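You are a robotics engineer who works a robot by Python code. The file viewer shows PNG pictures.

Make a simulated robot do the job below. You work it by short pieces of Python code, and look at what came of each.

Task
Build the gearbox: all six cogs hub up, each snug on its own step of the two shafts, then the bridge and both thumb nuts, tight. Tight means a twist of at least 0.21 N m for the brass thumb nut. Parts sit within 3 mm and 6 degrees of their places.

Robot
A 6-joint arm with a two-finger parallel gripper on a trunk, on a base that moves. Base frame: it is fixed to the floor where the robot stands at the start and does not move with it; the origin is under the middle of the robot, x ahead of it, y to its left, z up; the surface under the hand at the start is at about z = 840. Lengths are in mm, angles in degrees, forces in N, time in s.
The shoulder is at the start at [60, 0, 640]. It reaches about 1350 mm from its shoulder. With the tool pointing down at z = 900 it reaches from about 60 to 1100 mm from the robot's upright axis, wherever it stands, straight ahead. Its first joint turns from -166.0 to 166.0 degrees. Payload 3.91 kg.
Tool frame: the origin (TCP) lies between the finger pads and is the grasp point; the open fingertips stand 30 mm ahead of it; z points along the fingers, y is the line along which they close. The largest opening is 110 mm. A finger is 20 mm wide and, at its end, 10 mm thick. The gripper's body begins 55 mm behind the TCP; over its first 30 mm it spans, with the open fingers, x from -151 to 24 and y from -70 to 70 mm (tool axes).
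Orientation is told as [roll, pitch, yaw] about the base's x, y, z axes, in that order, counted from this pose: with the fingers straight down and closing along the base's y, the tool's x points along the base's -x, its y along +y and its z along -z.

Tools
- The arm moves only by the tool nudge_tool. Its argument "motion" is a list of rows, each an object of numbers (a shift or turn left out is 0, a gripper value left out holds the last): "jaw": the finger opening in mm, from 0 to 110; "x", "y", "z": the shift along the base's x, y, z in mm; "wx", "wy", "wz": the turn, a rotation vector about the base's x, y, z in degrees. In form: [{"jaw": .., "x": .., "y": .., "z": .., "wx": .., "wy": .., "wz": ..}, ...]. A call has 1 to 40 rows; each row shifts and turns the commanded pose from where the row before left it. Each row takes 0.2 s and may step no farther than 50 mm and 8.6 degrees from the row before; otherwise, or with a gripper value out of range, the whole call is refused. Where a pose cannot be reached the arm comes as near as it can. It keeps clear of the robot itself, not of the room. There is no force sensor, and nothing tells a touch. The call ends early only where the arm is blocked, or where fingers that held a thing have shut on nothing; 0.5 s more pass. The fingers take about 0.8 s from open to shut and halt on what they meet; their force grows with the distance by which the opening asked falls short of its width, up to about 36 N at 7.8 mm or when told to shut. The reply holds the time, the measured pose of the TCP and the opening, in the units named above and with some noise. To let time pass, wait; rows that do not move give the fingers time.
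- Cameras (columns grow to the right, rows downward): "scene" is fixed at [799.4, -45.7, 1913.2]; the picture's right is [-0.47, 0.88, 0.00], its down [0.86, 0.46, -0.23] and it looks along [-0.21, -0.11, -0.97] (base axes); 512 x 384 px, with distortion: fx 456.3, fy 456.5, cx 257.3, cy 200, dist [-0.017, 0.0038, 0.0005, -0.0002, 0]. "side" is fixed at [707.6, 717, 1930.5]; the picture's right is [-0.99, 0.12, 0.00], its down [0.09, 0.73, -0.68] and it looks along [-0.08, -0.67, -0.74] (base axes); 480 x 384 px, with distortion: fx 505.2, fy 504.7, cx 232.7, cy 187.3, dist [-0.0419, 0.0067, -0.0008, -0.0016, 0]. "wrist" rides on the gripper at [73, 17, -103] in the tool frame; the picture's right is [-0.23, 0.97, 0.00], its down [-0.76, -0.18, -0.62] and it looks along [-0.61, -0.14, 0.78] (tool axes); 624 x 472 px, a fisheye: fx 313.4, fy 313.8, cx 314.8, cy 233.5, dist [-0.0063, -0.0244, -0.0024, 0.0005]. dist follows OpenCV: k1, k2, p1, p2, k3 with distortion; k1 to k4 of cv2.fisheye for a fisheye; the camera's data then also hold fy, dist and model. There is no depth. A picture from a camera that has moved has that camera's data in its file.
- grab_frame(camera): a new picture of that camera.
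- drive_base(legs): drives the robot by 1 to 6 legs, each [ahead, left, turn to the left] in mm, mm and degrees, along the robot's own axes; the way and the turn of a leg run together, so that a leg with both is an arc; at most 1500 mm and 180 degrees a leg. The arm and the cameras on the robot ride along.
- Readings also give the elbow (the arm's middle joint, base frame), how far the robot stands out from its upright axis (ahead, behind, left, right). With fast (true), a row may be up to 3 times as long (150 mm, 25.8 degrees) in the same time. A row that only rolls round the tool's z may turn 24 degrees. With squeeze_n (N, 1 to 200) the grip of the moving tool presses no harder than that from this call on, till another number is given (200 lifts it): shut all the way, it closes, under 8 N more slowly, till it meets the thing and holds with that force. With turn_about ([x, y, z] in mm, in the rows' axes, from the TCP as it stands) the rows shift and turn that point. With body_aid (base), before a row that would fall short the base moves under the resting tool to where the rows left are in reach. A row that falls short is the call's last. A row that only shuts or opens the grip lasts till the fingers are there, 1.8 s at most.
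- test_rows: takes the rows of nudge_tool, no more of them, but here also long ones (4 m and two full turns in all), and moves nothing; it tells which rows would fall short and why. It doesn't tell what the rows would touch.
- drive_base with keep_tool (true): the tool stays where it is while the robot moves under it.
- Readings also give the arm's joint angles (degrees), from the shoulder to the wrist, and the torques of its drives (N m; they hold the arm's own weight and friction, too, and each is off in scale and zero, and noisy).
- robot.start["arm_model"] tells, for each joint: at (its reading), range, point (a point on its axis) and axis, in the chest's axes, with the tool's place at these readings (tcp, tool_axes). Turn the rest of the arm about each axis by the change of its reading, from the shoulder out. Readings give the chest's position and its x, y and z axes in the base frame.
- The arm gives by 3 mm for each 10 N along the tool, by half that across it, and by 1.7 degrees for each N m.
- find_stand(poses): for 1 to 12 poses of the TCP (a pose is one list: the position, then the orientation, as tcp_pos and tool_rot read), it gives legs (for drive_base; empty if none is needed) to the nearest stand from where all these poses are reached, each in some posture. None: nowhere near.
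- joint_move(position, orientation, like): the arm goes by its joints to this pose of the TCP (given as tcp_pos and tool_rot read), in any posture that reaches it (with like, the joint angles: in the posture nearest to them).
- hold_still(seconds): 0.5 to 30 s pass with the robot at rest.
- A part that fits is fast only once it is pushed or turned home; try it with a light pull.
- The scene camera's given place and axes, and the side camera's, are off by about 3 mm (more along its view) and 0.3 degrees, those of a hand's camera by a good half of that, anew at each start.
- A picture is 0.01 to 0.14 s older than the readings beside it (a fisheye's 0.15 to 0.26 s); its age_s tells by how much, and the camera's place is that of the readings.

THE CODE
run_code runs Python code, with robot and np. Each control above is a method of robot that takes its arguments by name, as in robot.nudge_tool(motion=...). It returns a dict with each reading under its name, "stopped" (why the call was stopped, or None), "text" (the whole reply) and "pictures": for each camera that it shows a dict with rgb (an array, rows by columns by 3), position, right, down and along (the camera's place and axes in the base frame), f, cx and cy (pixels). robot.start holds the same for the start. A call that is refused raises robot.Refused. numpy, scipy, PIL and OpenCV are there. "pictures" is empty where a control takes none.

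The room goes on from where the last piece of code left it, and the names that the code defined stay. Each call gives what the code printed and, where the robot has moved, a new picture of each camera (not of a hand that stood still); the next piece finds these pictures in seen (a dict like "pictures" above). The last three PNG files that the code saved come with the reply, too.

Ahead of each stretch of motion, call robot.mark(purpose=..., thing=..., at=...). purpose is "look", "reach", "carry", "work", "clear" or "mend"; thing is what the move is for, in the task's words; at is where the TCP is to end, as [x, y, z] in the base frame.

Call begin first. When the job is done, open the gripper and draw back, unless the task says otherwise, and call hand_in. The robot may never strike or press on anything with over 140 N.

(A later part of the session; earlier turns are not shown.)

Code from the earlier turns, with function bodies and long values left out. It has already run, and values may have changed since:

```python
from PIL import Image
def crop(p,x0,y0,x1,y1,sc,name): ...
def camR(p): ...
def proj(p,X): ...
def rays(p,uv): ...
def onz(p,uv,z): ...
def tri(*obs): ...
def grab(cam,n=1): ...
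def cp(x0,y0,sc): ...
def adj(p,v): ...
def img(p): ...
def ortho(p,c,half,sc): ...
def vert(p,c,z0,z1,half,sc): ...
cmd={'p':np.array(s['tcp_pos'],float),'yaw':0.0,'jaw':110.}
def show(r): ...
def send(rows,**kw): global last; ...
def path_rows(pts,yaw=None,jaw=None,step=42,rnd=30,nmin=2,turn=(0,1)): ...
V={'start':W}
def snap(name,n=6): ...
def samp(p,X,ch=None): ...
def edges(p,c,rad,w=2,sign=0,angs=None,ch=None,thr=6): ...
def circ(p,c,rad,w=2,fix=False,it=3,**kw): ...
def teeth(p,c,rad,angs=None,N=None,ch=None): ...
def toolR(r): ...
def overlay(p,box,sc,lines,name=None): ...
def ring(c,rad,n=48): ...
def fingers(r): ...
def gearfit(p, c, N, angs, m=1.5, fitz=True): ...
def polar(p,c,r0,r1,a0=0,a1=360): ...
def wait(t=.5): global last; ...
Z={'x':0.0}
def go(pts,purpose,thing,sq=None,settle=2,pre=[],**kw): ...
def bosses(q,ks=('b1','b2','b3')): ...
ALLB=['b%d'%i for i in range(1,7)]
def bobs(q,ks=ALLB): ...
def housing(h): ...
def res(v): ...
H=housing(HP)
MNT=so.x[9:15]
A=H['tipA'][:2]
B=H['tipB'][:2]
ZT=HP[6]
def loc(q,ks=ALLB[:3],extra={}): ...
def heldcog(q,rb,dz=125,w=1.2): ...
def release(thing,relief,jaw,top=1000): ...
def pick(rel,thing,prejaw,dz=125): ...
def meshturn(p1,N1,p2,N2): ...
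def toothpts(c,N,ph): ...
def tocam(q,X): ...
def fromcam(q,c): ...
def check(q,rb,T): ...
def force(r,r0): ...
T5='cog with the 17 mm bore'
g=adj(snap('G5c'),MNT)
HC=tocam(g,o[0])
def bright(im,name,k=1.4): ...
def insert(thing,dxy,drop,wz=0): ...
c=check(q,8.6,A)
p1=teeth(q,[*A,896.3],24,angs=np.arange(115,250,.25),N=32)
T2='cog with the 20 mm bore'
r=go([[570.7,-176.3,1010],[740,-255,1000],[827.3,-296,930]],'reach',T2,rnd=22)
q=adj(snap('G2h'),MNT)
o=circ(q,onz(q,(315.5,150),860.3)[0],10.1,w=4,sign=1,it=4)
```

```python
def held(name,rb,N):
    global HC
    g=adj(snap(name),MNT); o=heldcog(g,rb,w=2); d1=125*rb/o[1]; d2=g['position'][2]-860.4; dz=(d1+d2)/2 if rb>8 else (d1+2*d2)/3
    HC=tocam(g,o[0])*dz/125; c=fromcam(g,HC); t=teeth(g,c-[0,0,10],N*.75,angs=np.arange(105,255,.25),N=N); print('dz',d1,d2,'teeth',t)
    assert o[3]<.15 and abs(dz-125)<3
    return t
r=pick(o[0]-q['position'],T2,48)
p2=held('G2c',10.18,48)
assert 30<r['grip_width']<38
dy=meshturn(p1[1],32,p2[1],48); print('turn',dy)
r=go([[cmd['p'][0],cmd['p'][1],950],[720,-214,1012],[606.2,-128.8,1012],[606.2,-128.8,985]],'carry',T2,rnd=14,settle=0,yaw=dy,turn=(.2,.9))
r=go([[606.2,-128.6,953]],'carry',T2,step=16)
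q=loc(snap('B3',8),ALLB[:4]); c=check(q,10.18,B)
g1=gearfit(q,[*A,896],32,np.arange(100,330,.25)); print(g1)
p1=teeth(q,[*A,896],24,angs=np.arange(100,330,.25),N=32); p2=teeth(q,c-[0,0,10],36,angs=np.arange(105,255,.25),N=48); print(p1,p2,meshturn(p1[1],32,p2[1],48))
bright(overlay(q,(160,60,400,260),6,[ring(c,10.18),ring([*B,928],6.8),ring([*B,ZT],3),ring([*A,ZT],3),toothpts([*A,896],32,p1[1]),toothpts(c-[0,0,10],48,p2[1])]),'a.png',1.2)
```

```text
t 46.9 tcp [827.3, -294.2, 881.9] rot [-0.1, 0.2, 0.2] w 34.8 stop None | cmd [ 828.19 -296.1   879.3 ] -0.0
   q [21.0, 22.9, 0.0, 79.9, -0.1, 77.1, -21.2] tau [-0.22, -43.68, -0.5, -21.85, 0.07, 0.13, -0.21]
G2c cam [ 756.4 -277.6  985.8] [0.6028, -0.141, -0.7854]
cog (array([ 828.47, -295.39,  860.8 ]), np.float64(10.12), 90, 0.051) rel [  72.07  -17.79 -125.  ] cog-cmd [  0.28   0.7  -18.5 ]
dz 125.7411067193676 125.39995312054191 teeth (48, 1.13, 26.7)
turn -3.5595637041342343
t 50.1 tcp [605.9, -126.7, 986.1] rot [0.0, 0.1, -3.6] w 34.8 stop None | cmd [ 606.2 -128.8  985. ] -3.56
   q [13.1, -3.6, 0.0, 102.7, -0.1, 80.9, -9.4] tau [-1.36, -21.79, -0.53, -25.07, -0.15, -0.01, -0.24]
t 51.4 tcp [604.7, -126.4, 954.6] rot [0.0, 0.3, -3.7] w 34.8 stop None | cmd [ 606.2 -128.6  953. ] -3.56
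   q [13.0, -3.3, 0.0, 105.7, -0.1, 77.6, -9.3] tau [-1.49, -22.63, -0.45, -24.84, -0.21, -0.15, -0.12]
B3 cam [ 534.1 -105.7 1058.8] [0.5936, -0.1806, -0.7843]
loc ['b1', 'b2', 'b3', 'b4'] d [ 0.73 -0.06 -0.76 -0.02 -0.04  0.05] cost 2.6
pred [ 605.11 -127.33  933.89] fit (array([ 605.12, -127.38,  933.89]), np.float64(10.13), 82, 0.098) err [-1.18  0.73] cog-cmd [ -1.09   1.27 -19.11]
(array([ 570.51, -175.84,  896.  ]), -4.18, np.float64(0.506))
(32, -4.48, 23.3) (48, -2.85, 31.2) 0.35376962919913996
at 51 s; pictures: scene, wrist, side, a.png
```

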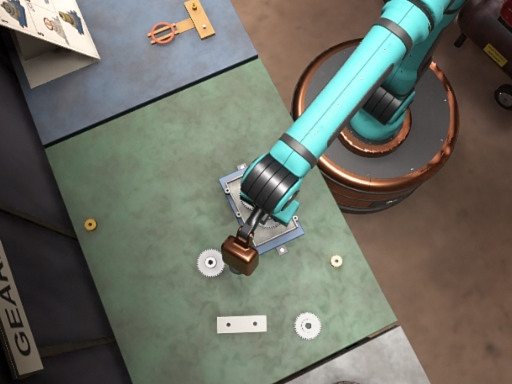

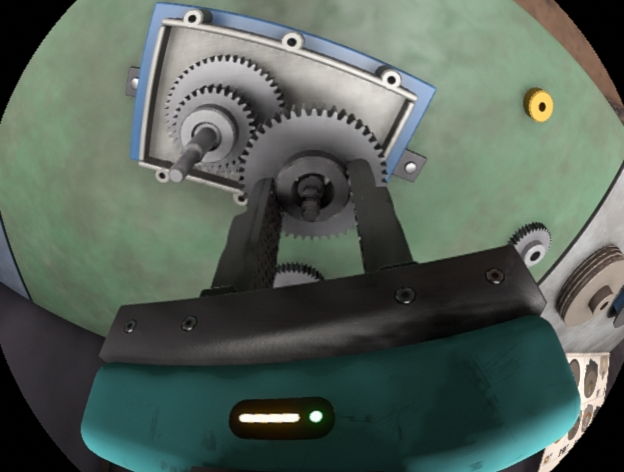

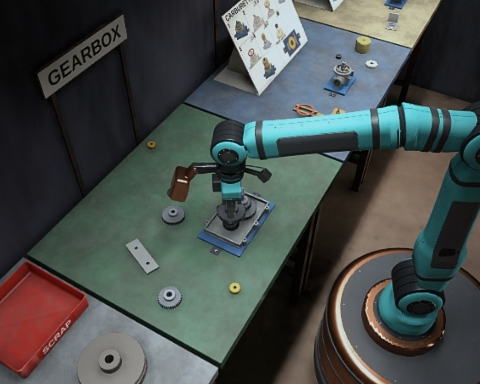

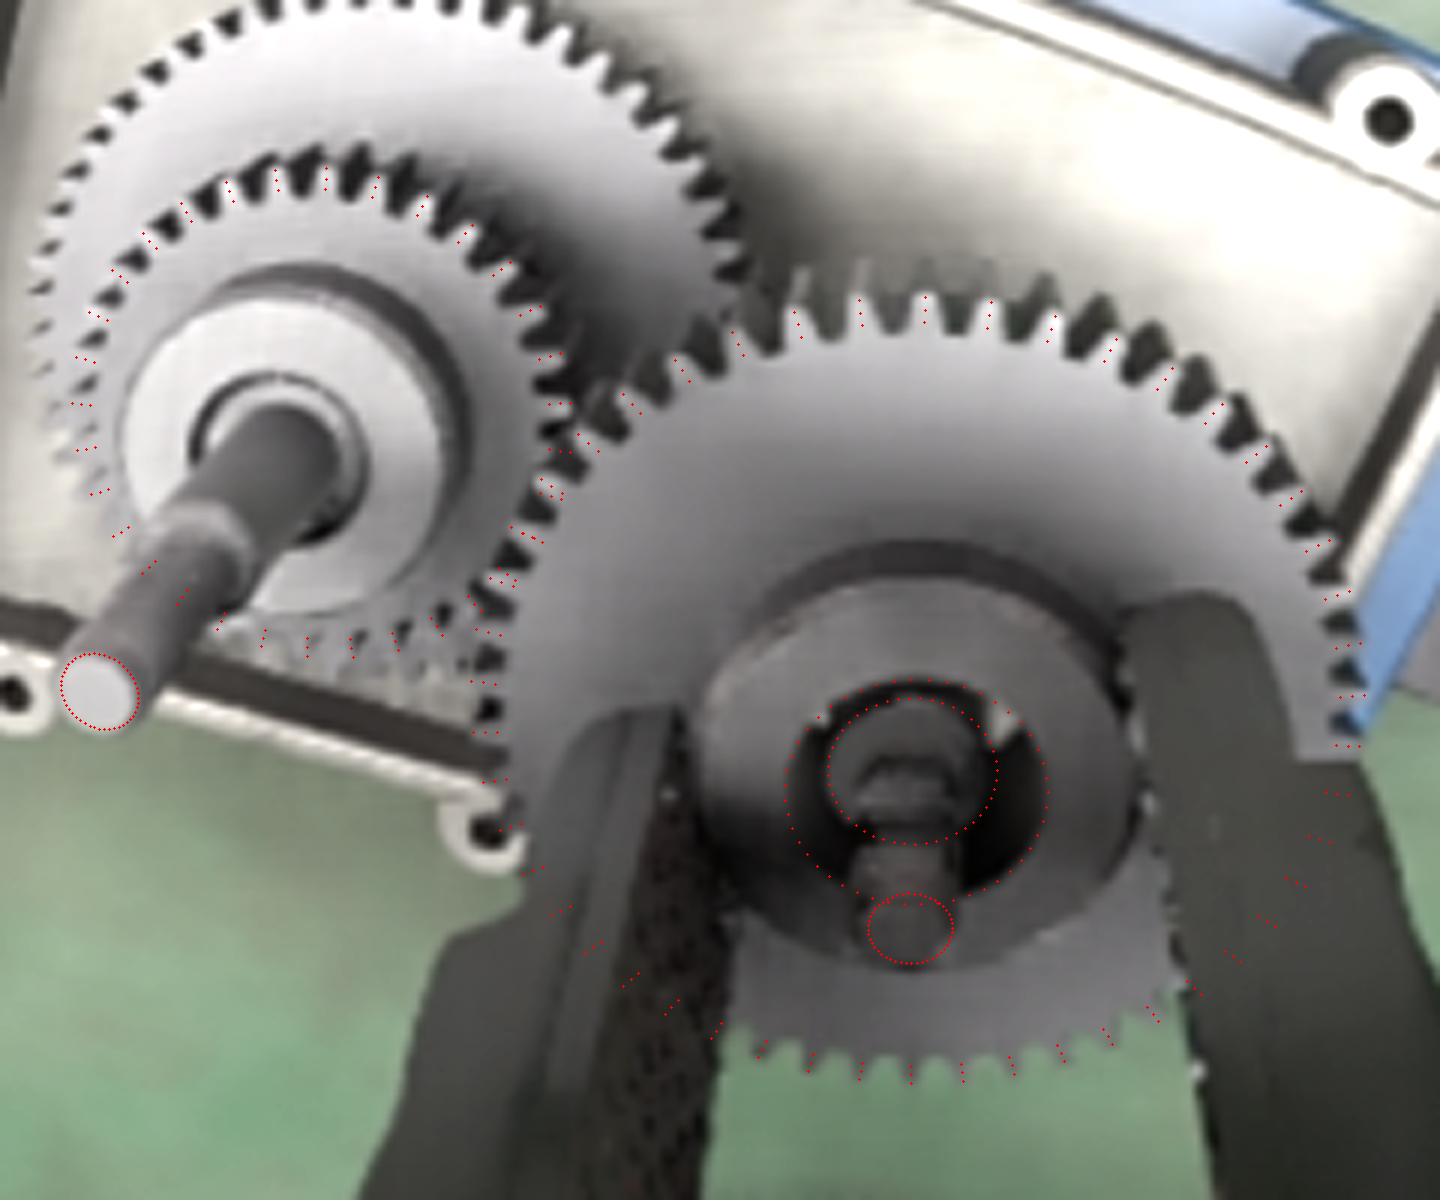

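```python
insert(T2,(1.1,-.9),c[2]-906.4,wz=.25)
q=loc(snap('B4',8),ALLB[:4]); c=check(q,10.18,B)
bright(overlay(q,(130,70,410,290),5,[ring(c,10.18)]),'a.png',1.2)
```

```text
t 53.0 tcp [606.3, -127.8, 935.9] rot [-0.1, 0.2, -3.2] w 34.8 stop None | cmd [ 607.3  -129.5   933.51] -3.31
   q [13.2, -2.8, 0.0, 107.2, -0.1, 75.7, -9.9] tau [-0.84, -21.86, -0.42, -24.91, -0.3, -0.08, -0.16]
F -0.1206896551724143
t 54.2 tcp [605.6, -126.7, 927.0] rot [-0.1, 0.2, -3.2] w 34.8 stop None | cmd [ 607.3  -129.5   921.51] -3.31
   q [13.1, -2.7, 0.0, 107.9, -0.1, 74.8, -9.9] tau [-1.67, -16.93, -0.55, -18.34, -0.16, 0.2, -0.11]
F 11.206896551724139
B4 cam [ 534.6 -106.4 1032.2] [0.5947, -0.1757, -0.7845]
loc ['b1', 'b2', 'b3'] d [ 0.14 -0.25  0.93  0.04 -0.   -0.03] cost 1.5
pred [ 606.52 -128.41  905.89] fit (array([ 606.36, -128.45,  905.89]), np.float64(10.18), 76, 0.053) err [ 0.23 -0.35] cog-cmd [ -0.78   1.09 -15.62]
at 54 s; pictures: scene, wrist, side, a.png
```

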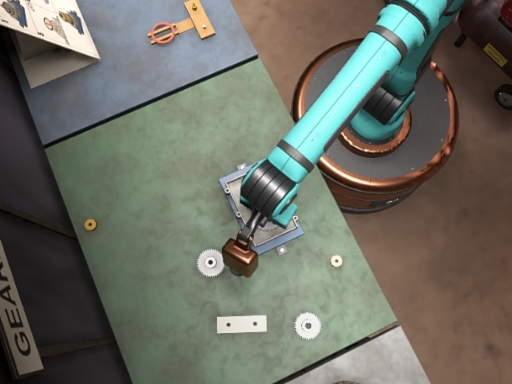

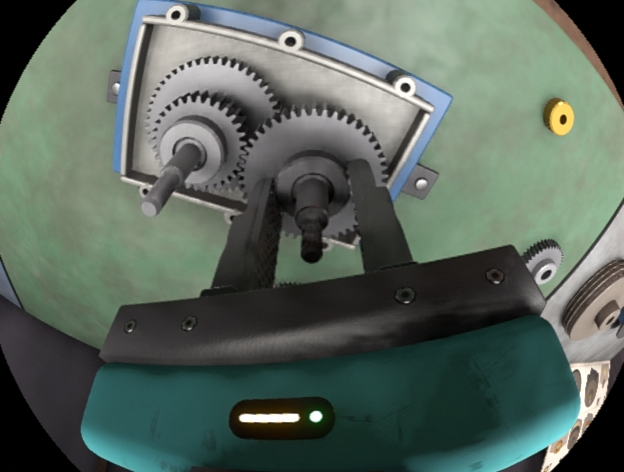

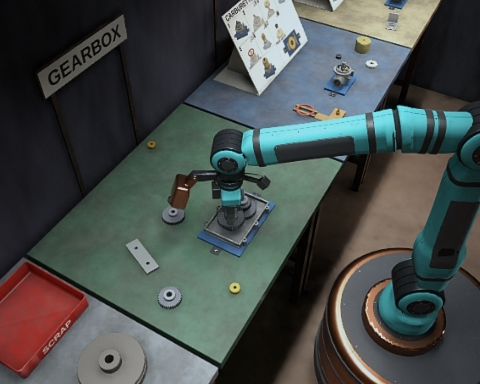

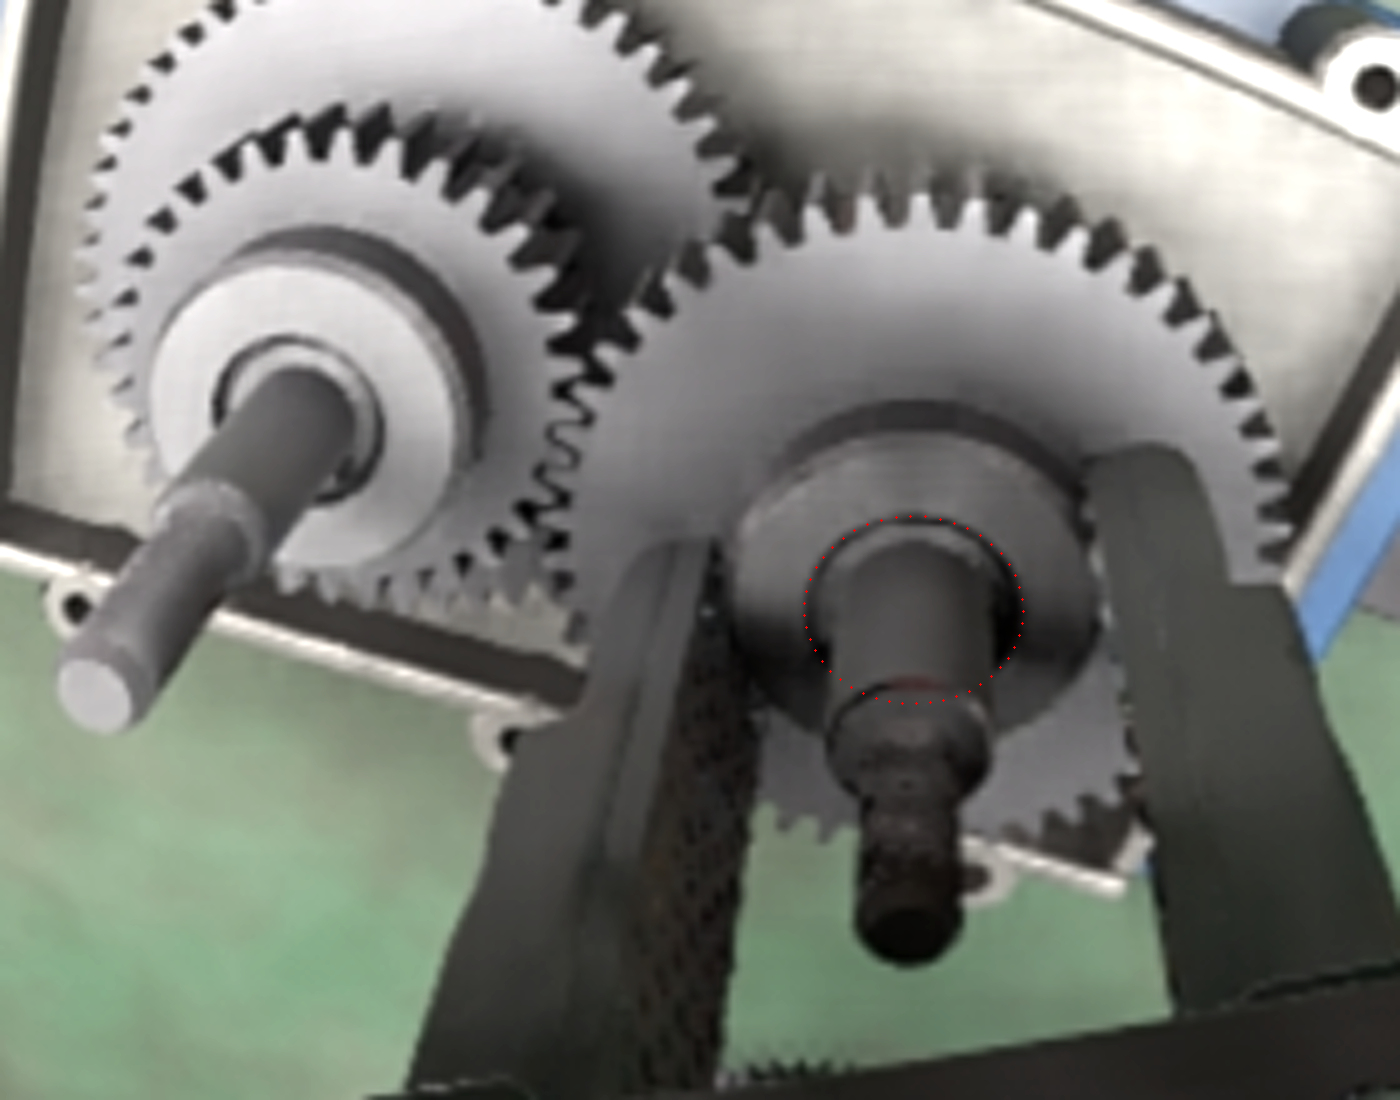

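```python
T3='cog with the 11 mm bore'
g=adj(V['G2h'],MNT); o3=circ(g,onz(g,(462,22),860.3)[0],5.7,w=2,sign=1); print(o3)
release(T2,4,48)
r=go([[607.3,-129.5,1008],[690,-165,1000],[o3[0][0]-.6,o3[0][1]-.5,930]],'reach',T3,rnd=22,yaw=0,turn=(.35,1))
q=adj(snap('G3h'),MNT)
o=circ(q,onz(q,(315.5,150),860.3)[0],5.7,w=4,sign=1,it=4); print(o,teeth(q,o[0]-[0,0,10],31.5)); print('rel',o[0]-q['position'])
overlay(q,(230,70,420,230),5,[ring(o[0],o[1])],'a.png')
```

```text
(array([ 761.2 , -195.25,  860.3 ]), np.float64(5.6), 90, 0.049)
t 54.9 tcp [605.2, -126.7, 926.8] rot [0.0, 0.2, -3.2] w 47.7 stop None | cmd [ 607.3  -129.5   925.51] -3.31
   q [13.2, -2.7, 0.0, 108.0, 0.0, 74.8, -10.0] tau [-1.95, -20.45, -0.32, -22.38, -0.26, -0.06, -0.1]
t 57.2 tcp [758.4, -195.2, 933.0] rot [-0.1, 0.0, -0.2] w 47.7 stop None | cmd [ 760.6  -195.75  930.  ] -0.0
   q [15.5, 12.7, 0.0, 89.2, 0.1, 77.8, -15.4] tau [-0.91, -36.29, -0.52, -22.46, -0.25, -0.12, -0.18]
G3h cam [ 686.3 -175.9 1035.1] [0.6074, -0.1428, -0.7815]
(array([ 762.33, -195.35,  860.3 ]), np.float64(5.61), 90, 0.059) (42, 0.89, 20.0)
rel [  76.03  -19.45 -174.8 ]
at 57 s; pictures: scene, wrist, side, a.png
```

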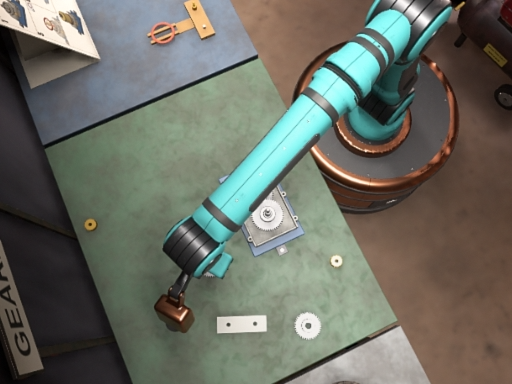

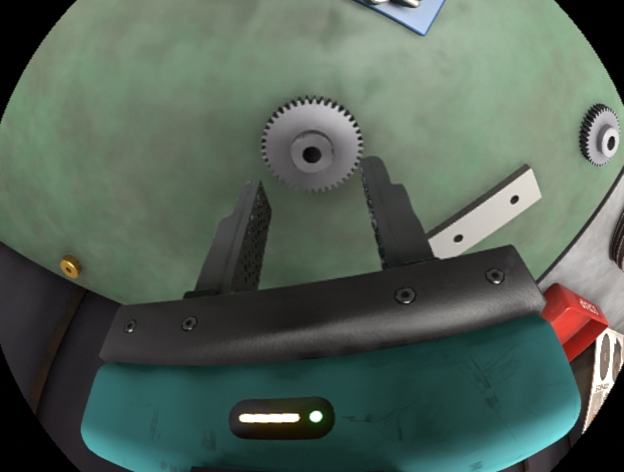

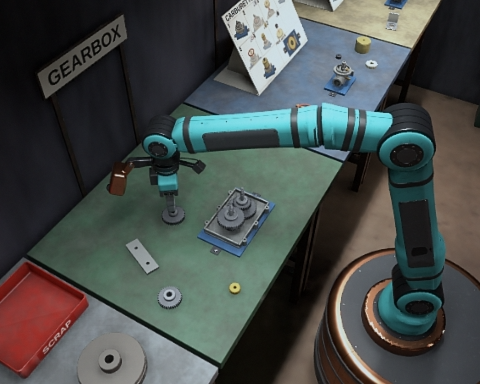

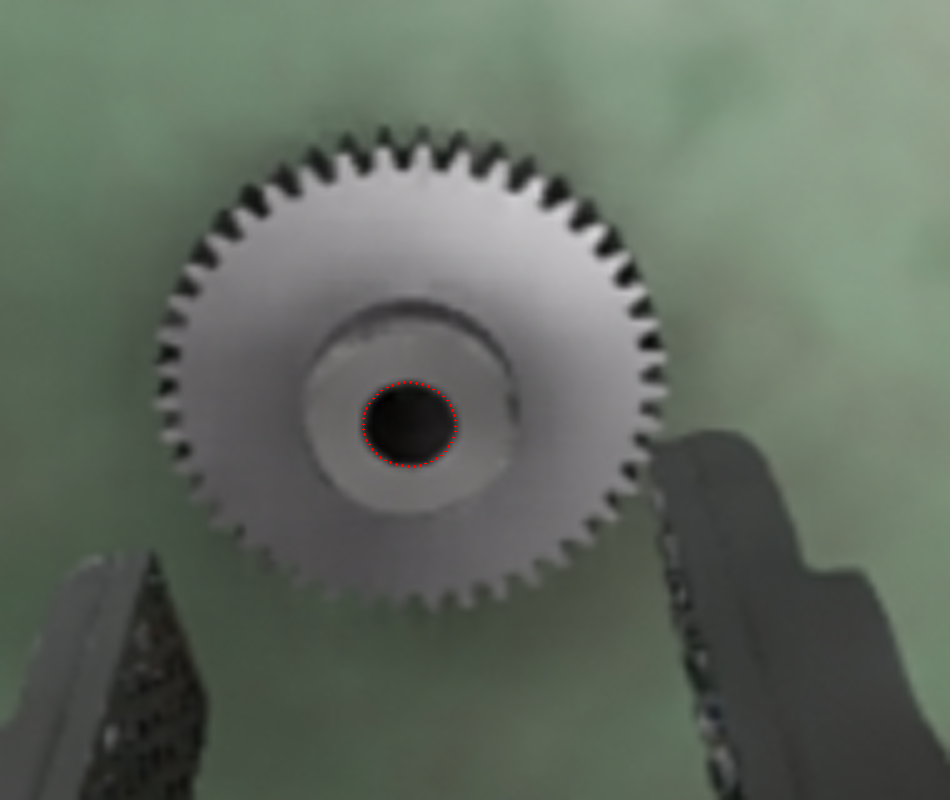

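```python
r=pick(o[0]-q['position']-[.4,0,0],T3,40)
p2=held('G3c',5.66,42)
assert 22<r['grip_width']<30
r=go([[cmd['p'][0],cmd['p'][1],945],[680,-188,1008],[570,-176.5,1008],[570,-176.5,996]],'carry',T3,rnd=20)
q=loc(snap('A7',8),ALLB[:4]); c=check(q,5.66,A)
bright(overlay(q,(220,60,440,260),6,[ring(c,5.66),ring([*B,ZT],3),ring([*A,ZT],3)]),'a.png',1.2)
```

```text
t 59.2 tcp [761.0, -195.9, 882.2] rot [0.2, -0.1, -0.1] w 26.3 stop None | cmd [ 762.92 -197.6   880.2 ] -0.0
   q [15.7, 13.8, 0.0, 93.0, 0.2, 73.1, -15.6] tau [-1.0, -35.97, -0.51, -21.3, -0.7, -0.09, -0.06]
G3c cam [ 689.9 -177.9  985.6] [0.606, -0.1408, -0.7828]
cog (array([ 761.09, -195.5 ,  860.6 ]), np.float64(5.68), 90, 0.052) rel [  71.19  -17.6  -125.  ] cog-cmd [ -1.84   2.11 -19.6 ]
dz 124.55985915492958 125.19995311868627 teeth (42, 1.51, 29.8)
t 61.5 tcp [568.3, -175.3, 998.4] rot [0.1, 0.0, 0.0] w 26.3 stop None | cmd [ 570.  -176.5  996. ] -0.0
   q [19.1, -5.8, 0.0, 103.7, 0.1, 82.1, -19.0] tau [-0.99, -19.62, -0.53, -24.49, -0.22, -0.16, -0.15]
A7 cam [ 496.6 -157.  1101.3] [0.6059, -0.1405, -0.783]
loc ['b1', 'b2', 'b3'] d [-0.91  1.72 -1.18  0.16  0.04  0.03] cost 10.3
pred [ 568.46 -175.79  978.5 ] fit (array([ 568.46, -175.81,  978.5 ]), np.float64(5.71), 90, 0.097) err [-1.68  0.17] cog-cmd [ -1.54   0.71 -17.5 ]
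at 62 s; pictures: scene, wrist, side, a.png
```

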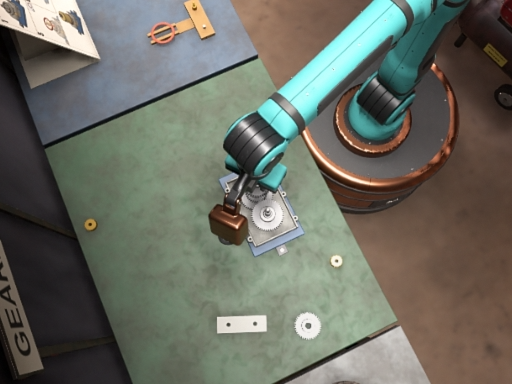

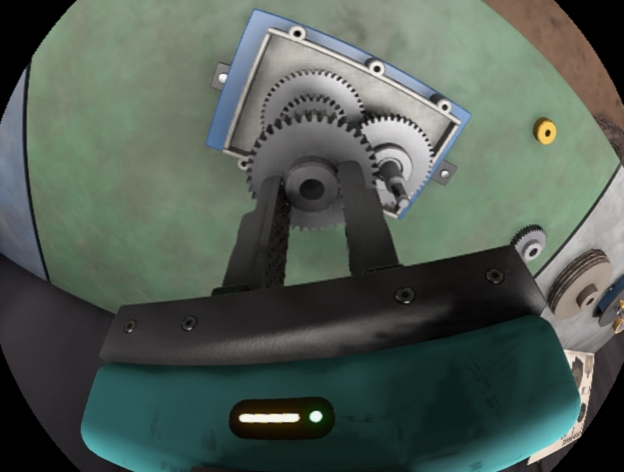

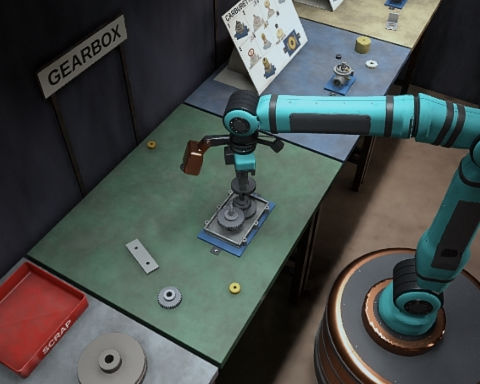

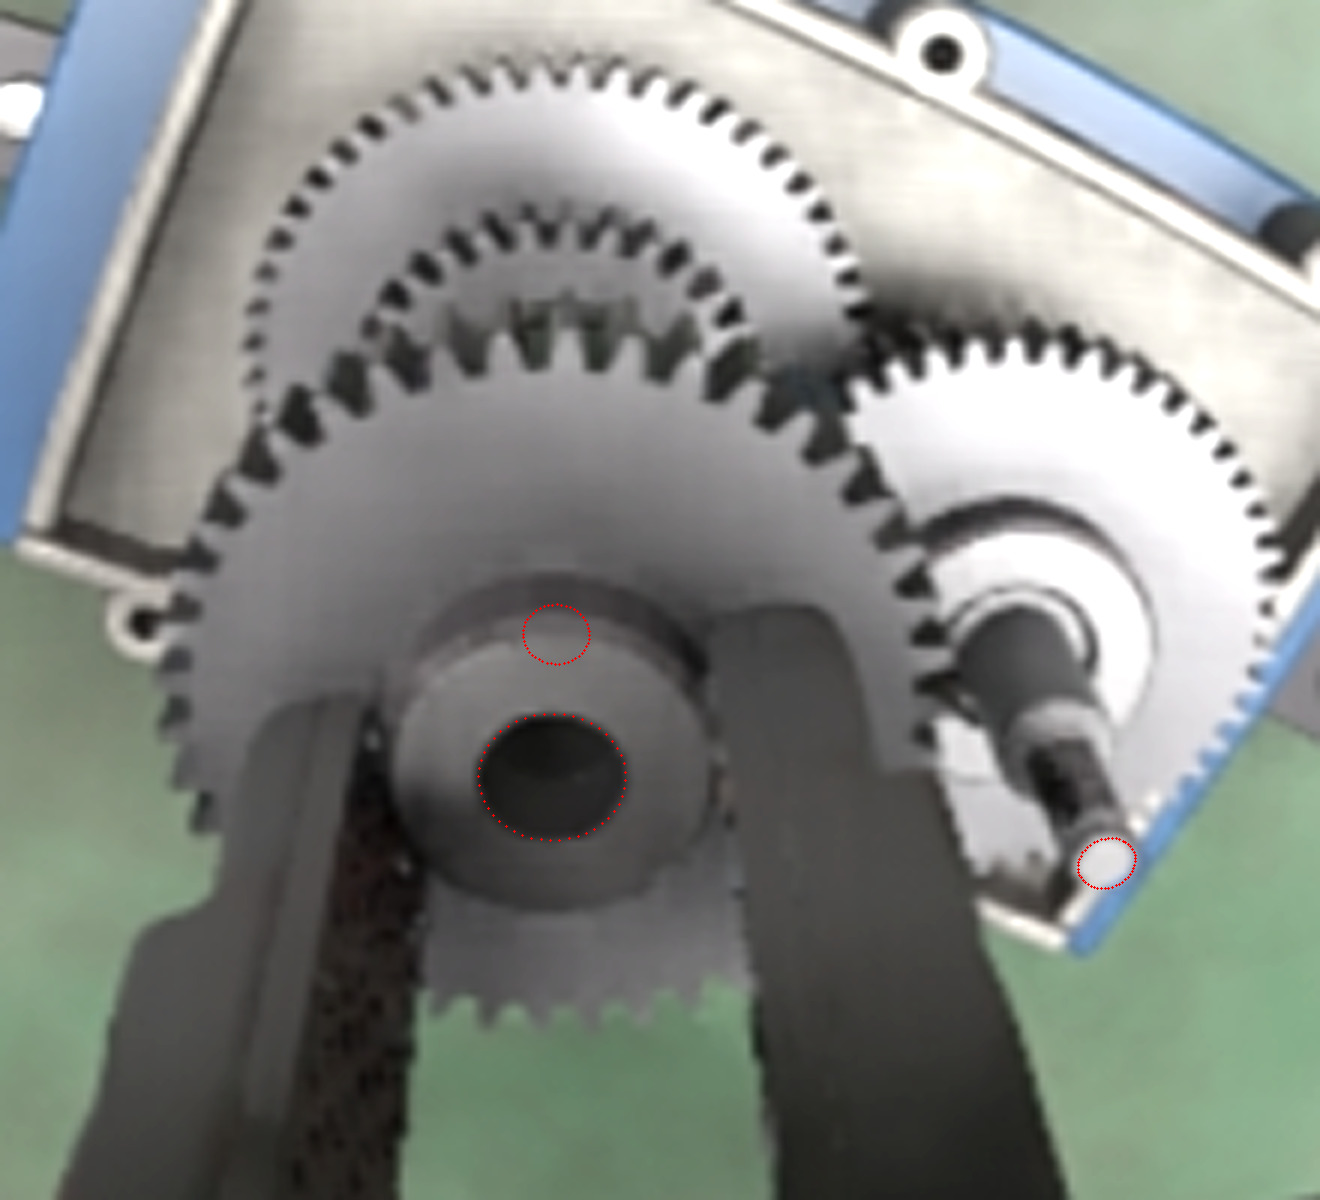

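```python
def tipobs(q,ks):
    o={}
    for k in ks:
        try: t=circ(q,H[k],3.05,w=1.2,sign=-1)
        except Exception: continue
        if t[2]>70 and t[3]<.13 and abs(t[1]-3.05)<.25: o[k]=proj(q,t[0])[0]
    return o
def loc2(v,ks=ALLB[:4],tips=('tipA','tipB')):
    q=loc(v,ks); t=tipobs(q,tips)
    return loc(v,ks,t) if t else q
r0=last
robot.mark(purpose='carry',thing=T3,at=[571.6,-176.6,970])
r=send([{'x':1.6,'y':-.15,'z':-2},{'z':-3},{'z':-4},{'z':-6},{'z':-7},{'z':-4},Z,Z]); print('F',force(r,r0))
q=loc2(snap('A8',8),tips=['tipB']); c=check(q,5.66,A)
bright(overlay(q,(260,130,370,230),10,[ring(c,5.66),ring([*A,ZT],3)]),'a.png',1.6)
```

```text
t 63.2 tcp [570.0, -175.9, 972.5] rot [0.1, -0.1, 0.0] w 26.3 stop None | cmd [ 571.6  -176.65  970.  ] -0.0
   q [19.1, -5.5, 0.0, 106.0, 0.1, 79.4, -19.0] tau [-1.58, -19.6, -0.42, -23.87, -0.16, -0.1, -0.15]
F 1.068965517241375
A8 cam [ 498.7 -158.1 1076.3] [0.6064, -0.1417, -0.7824]
loc ['b1', 'b2', 'b3', 'b4'] d [-0.2  -0.94 -0.4  -0.15 -0.    0.14] cost 3.3
loc ['b1', 'b2', 'b3', 'b4', 'tipB'] d [-0.04 -1.33 -0.41 -0.07  0.02  0.17] cost 5.0
pred [ 568.5  -175.64  950.77] fit (array([ 568.5 , -175.66,  950.77]), np.float64(5.67), 90, 0.051) err [-1.65  0.31] cog-cmd [ -3.1    1.01 -19.23]
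at 63 s; pictures: scene, wrist, side, a.png
```

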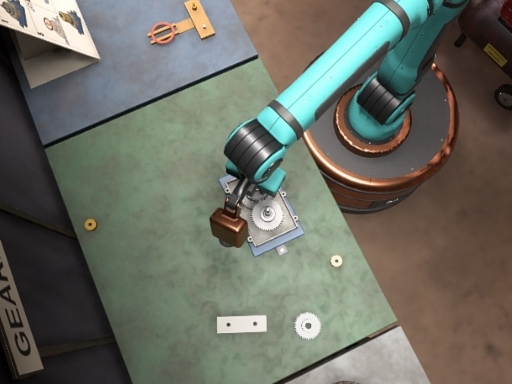

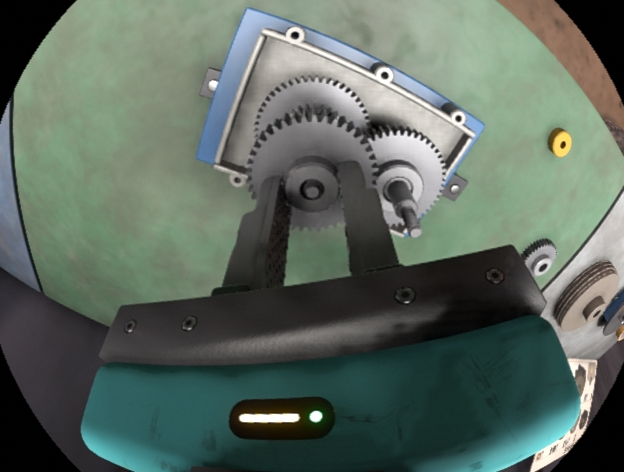

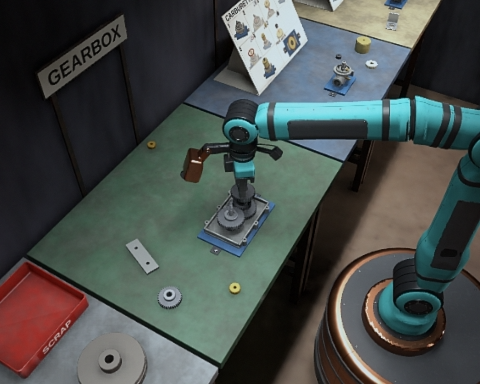

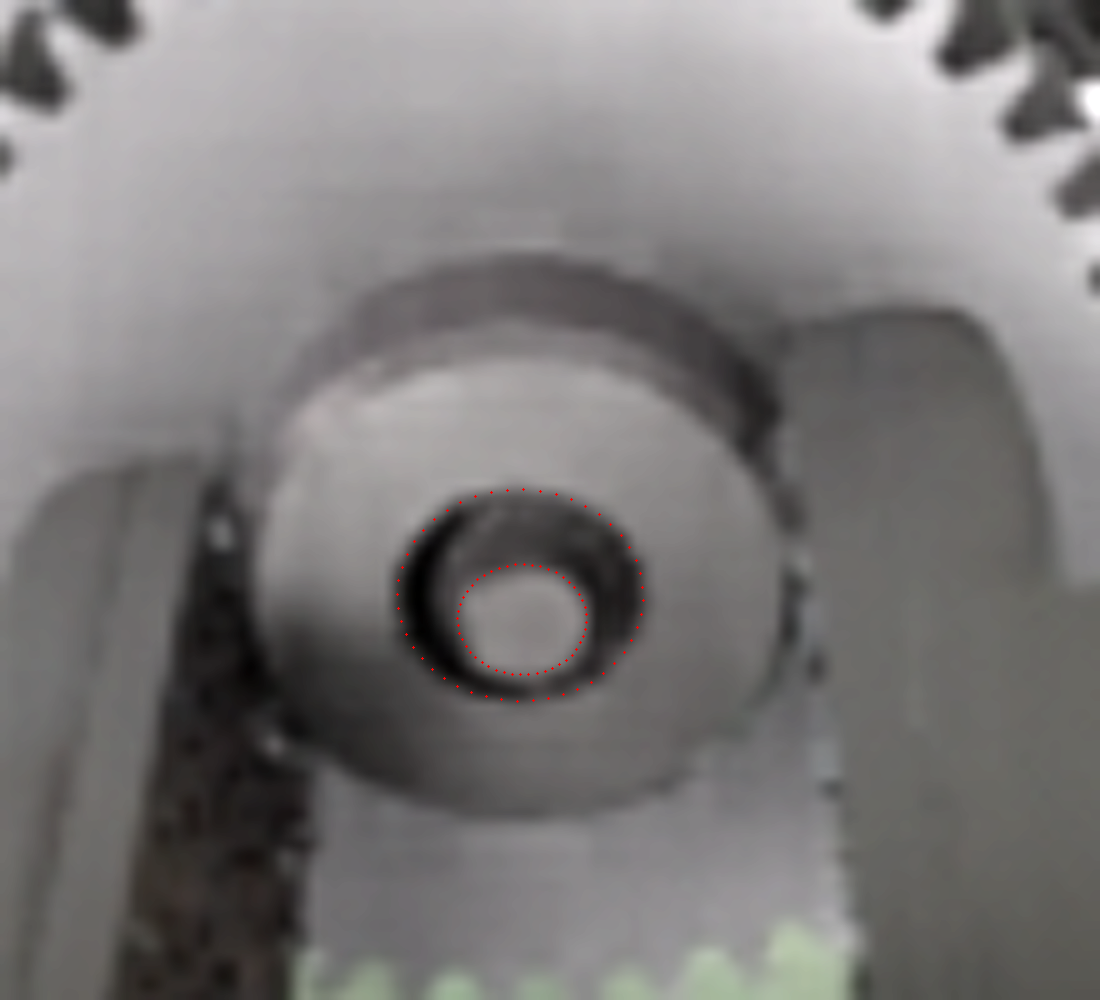

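```python
robot.mark(purpose='carry',thing=T3,at=[573.3,-176.9,950])
r=send([{'x':1.7,'y':-.25},Z,Z])
q=loc2(snap('A9',8)); c=check(q,5.66,A)
if np.linalg.norm(c[:2]-A)<.8:
    insert(T3,(A-c[:2])*.7,c[2]-928.3)
    q=loc2(snap('A10',8)); c=check(q,5.66,A)
bright(overlay(q,(220,80,460,270),5,[ring(c,5.66),ring([*A,ZT],3)]),'a.png',1.3)
p1=teeth(q,c-[0,0,10],31.5,angs=np.arange(105,255,.25),N=42); print(p1)
```

```text
t 63.9 tcp [572.1, -176.3, 971.4] rot [0.1, 0.0, 0.0] w 26.3 stop None | cmd [ 573.3 -176.9  970. ] -0.0
   q [19.0, -5.3, 0.0, 105.9, 0.1, 79.4, -18.9] tau [-1.37, -20.2, -0.64, -24.81, -0.12, -0.12, -0.17]
A9 cam [ 499.9 -157.8 1074.4] [0.6053, -0.1413, -0.7834]
loc ['b1', 'b2', 'b3', 'b4'] d [-0.33 -0.02 -0.89 -0.02  0.02  0.16] cost 2.7
loc ['b1', 'b2', 'b3', 'b4', 'tipA', 'tipB'] d [-0.23 -0.35 -0.9   0.05  0.03  0.17] cost 3.5
pred [ 570.17 -175.67  949.91] fit (array([ 570.11, -175.72,  949.91]), np.float64(5.71), 90, 0.051) err [0.03 0.28] cog-cmd [ -3.13   1.23 -20.09]
t 65.1 tcp [571.5, -175.1, 958.9] rot [0.0, 0.2, -0.2] w 26.3 stop None | cmd [ 573.28 -177.1   956.39] -0.0
   q [18.9, -5.1, 0.0, 107.1, 0.0, 78.0, -18.8] tau [-2.05, -19.54, -0.32, -24.4, 0.35, -0.42, -0.19]
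F 0.7068965517241382
t 66.3 tcp [570.8, -174.4, 949.2] rot [0.0, 0.1, -0.3] w 26.3 stop None | cmd [ 573.28 -177.1   944.39] -0.0
   q [18.9, -5.0, 0.0, 107.9, 0.0, 77.0, -18.8] tau [-2.96, -15.14, -0.42, -21.14, 0.07, -0.36, -0.17]
F 6.327586206896549
A10 cam [ 500.7 -157.8 1053.3] [0.6067, -0.1437, -0.7818]
loc ['b1', 'b2', 'b3', 'b4'] d [-0.13 -1.34 -0.45 -0.18  0.01  0.06] cost 5.3
pred [ 570.26 -175.66  927.73] fit (array([ 570.05, -175.69,  927.73]), np.float64(5.78), 82, 0.103) err [0.11 0.29] cog-cmd [ -3.02   1.43 -16.66]
(42, 2.69, 25.8)
at 66 s; pictures: scene, wrist, side, a.png
```

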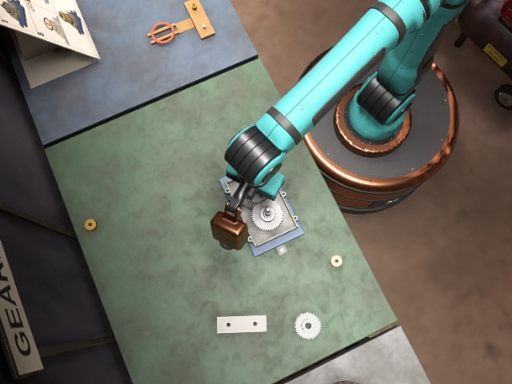

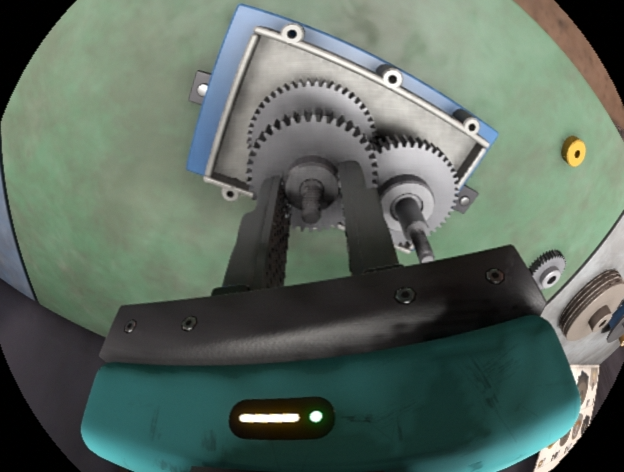

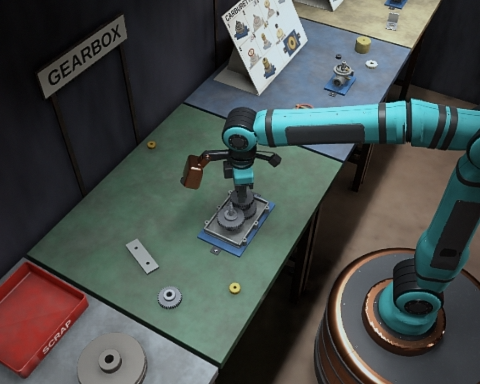

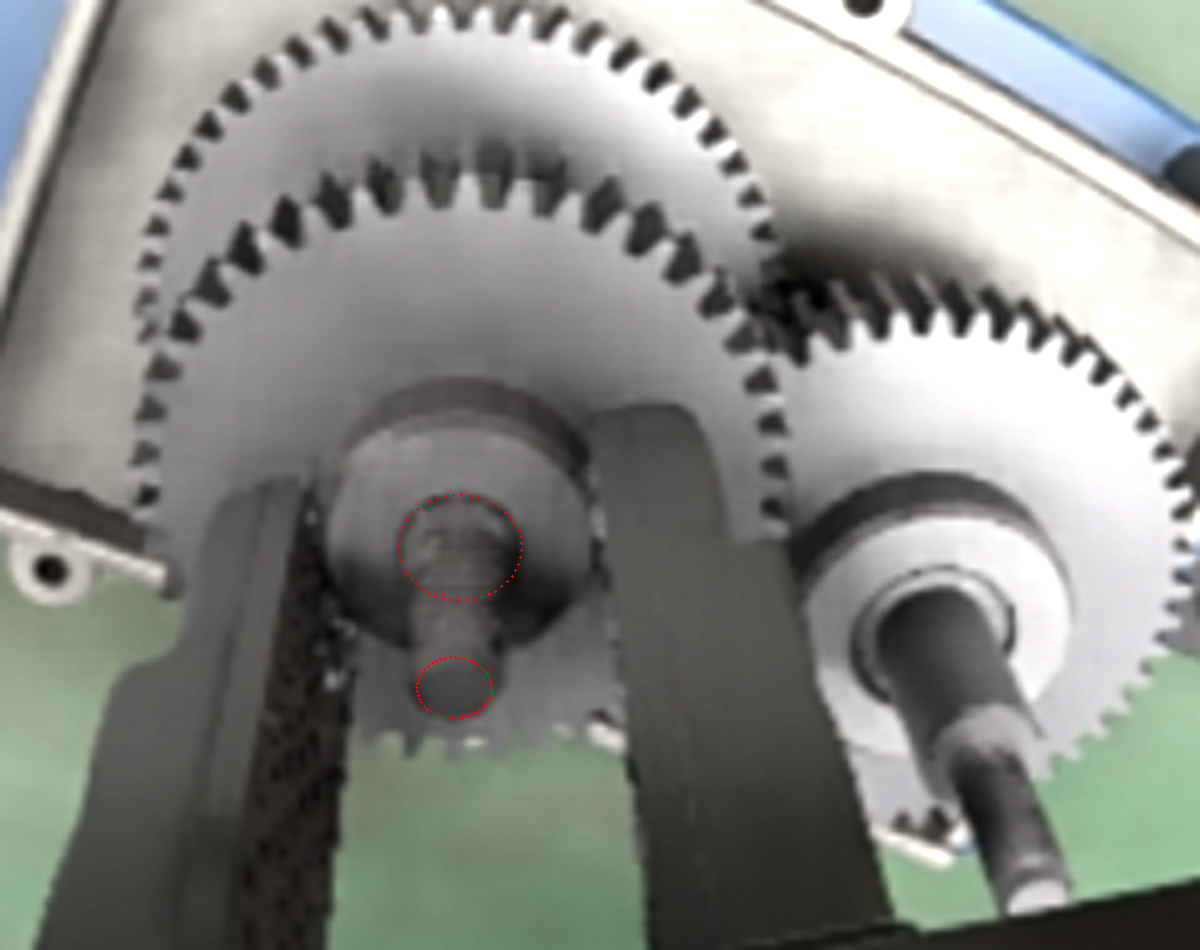

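```python
T6='cog with the 14 mm bore'
g=adj(V['G5h'],MNT); o6=circ(g,onz(g,(298.5,257),860.3)[0],7.1,w=2,sign=1); print(o6)
release(T3,3,46)
r=go([[573.3,-177.1,1008],[700,-28,1000],[o6[0][0]+.3,o6[0][1]-2,930]],'reach',T6,rnd=22)
q=adj(snap('G6h'),MNT)
o=circ(q,onz(q,(315.5,151),860.3)[0],7.1,w=4,sign=1,it=4); print(o,teeth(q,o[0]-[0,0,10],28.5)); print('rel',o[0]-q['position'])
overlay(q,(230,70,420,230),5,[ring(o[0],o[1])],'a.png')
```

```text
(array([778.93,  68.52, 860.3 ]), np.float64(6.9), 90, 0.101)
t 67.2 tcp [571.3, -174.2, 949.0] rot [0.0, 0.1, -0.2] w 46.1 stop None | cmd [ 573.28 -177.1   947.39] -0.0
   q [18.9, -4.9, 0.0, 107.9, 0.0, 77.0, -18.8] tau [-1.18, -18.57, -0.39, -22.31, -0.1, -0.02, -0.17]
t 70.8 tcp [777.1, 68.0, 933.6] rot [0.0, 0.1, -0.2] w 46.1 stop None | cmd [779.23  66.52 930.  ] -0.0
   q [-5.4, 12.3, 0.0, 89.6, 0.0, 78.0, 5.5] tau [-1.52, -35.19, -0.56, -22.53, -0.29, -0.18, -0.1]
G6h cam [ 704.3   83.5 1036.6] [0.6052, -0.1445, -0.7829]
(array([780.54,  63.93, 860.3 ]), np.float64(7.16), 90, 0.097) (38, 1.89, 19.8)
rel [  76.24  -19.57 -176.3 ]
at 71 s; pictures: scene, wrist, side, a.png
```

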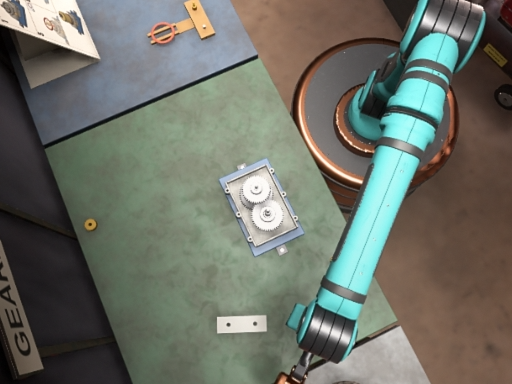

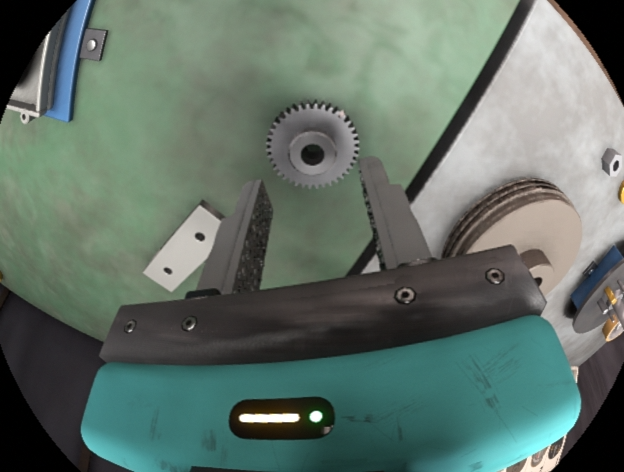

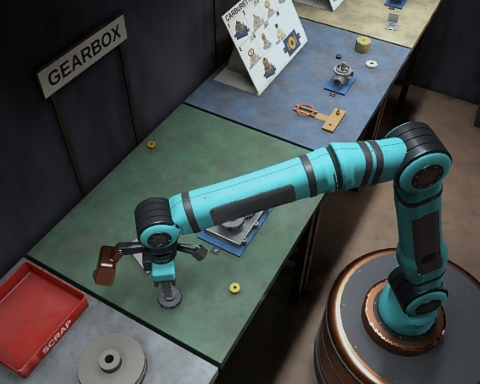

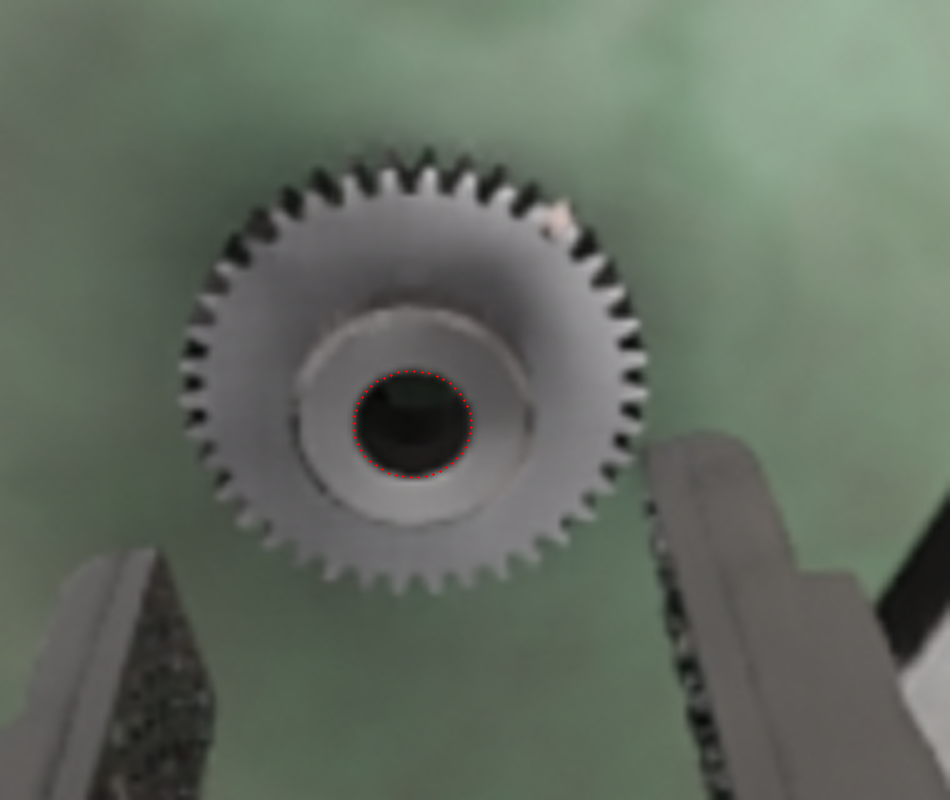

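```python
r=pick(o[0]-q['position']-[1.2,0,-.3],T6,42)
p2=held('G6c',7.17,38)
assert 25<r['grip_width']<33
relx=(HC@camR(adj(V['G6c'],MNT)))[0]; tx=B[0]+73.9-relx; dy=meshturn(p1[1],42,p2[1],38); print('turn',dy,tx)
r=go([[cmd['p'][0],cmd['p'][1],945],[700,-23,1010],[tx,-128.8,1010],[tx,-128.8,996]],'carry',T6,rnd=14,settle=0,yaw=dy,turn=(.2,.9))
r=go([[tx,-128.8,973]],'carry',T6,step=10)
q=loc2(snap('B5',8)); c=check(q,7.17,B)
print(gearfit(q,[*A,918],42,np.arange(100,330,.25)))
p1=teeth(q,[*A,918],31.5,angs=np.arange(100,330,.25),N=42); p2=teeth(q,c-[0,0,10],28.5,angs=np.arange(105,255,.25),N=38); print(p1,p2,meshturn(p1[1],42,p2[1],38))
bright(overlay(q,(160,60,400,260),6,[ring(c,7.17),ring([*B,ZT],3),ring([*A,ZT],3),toothpts([*A,918],42,p1[1]),toothpts(c-[0,0,10],38,p2[1])]),'a.png',1.2)
```

```text
t 72.8 tcp [779.7, 65.5, 882.4] rot [0.0, 0.2, -0.3] w 29.0 stop None | cmd [780.98  64.55 879.  ] -0.0
   q [-5.2, 13.4, 0.0, 93.6, 0.0, 73.1, 5.4] tau [-1.08, -36.01, -0.36, -22.35, -0.36, -0.01, -0.04]
G6c cam [708.1  83.1 985.6] [0.6017, -0.1441, -0.7856]
cog (array([781.38,  64.95, 860.6 ]), np.float64(7.2), 90, 0.051) rel [  73.28  -18.15 -125.  ] cog-cmd [  0.41   0.41 -18.4 ]
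dz 124.47916666666666 125.19995312020285 teeth (38, 2.39, 16.0)
turn -2.815238363116853 606.9258620967773
t 76.0 tcp [604.0, -128.8, 998.4] rot [0.1, 0.1, -2.7] w 29.0 stop None | cmd [ 606.93 -128.8   996.  ] -2.82
   q [13.3, -3.7, 0.0, 101.5, 0.0, 82.1, -10.6] tau [-2.2, -20.61, -0.43, -24.67, -0.12, -0.16, -0.1]
t 77.4 tcp [603.7, -128.3, 976.2] rot [0.1, 0.1, -2.7] w 29.0 stop None | cmd [ 606.93 -128.8   973.  ] -2.82
   q [13.2, -3.5, 0.0, 103.8, 0.0, 79.6, -10.5] tau [-2.2, -20.73, -0.45, -24.6, -0.18, -0.14, -0.11]
B5 cam [ 532.8 -108.  1079.7] [0.598, -0.1706, -0.7831]
loc ['b1', 'b2', 'b3', 'b4'] d [ 0.5  -0.91  1.3  -0.04 -0.1  -0.02] cost 5.3
loc ['b1', 'b2', 'b3', 'b4', 'tipA', 'tipB'] d [ 1.13 -1.3   1.39  0.01  0.01  0.11] cost 10.2
pred [ 605.88 -128.31  953.16] fit (array([ 605.9 , -128.38,  953.16]), np.float64(7.17), 89, 0.053) err [-0.41 -0.25] cog-cmd [ -1.04   0.49 -19.84]
(array([ 570.51, -175.62,  918.  ]), 2.94, np.float64(0.635))
(42, 2.58, 25.9) (38, 0.14, 19.7) -0.4436594157484586
at 77 s; pictures: scene, wrist, side, a.png
```

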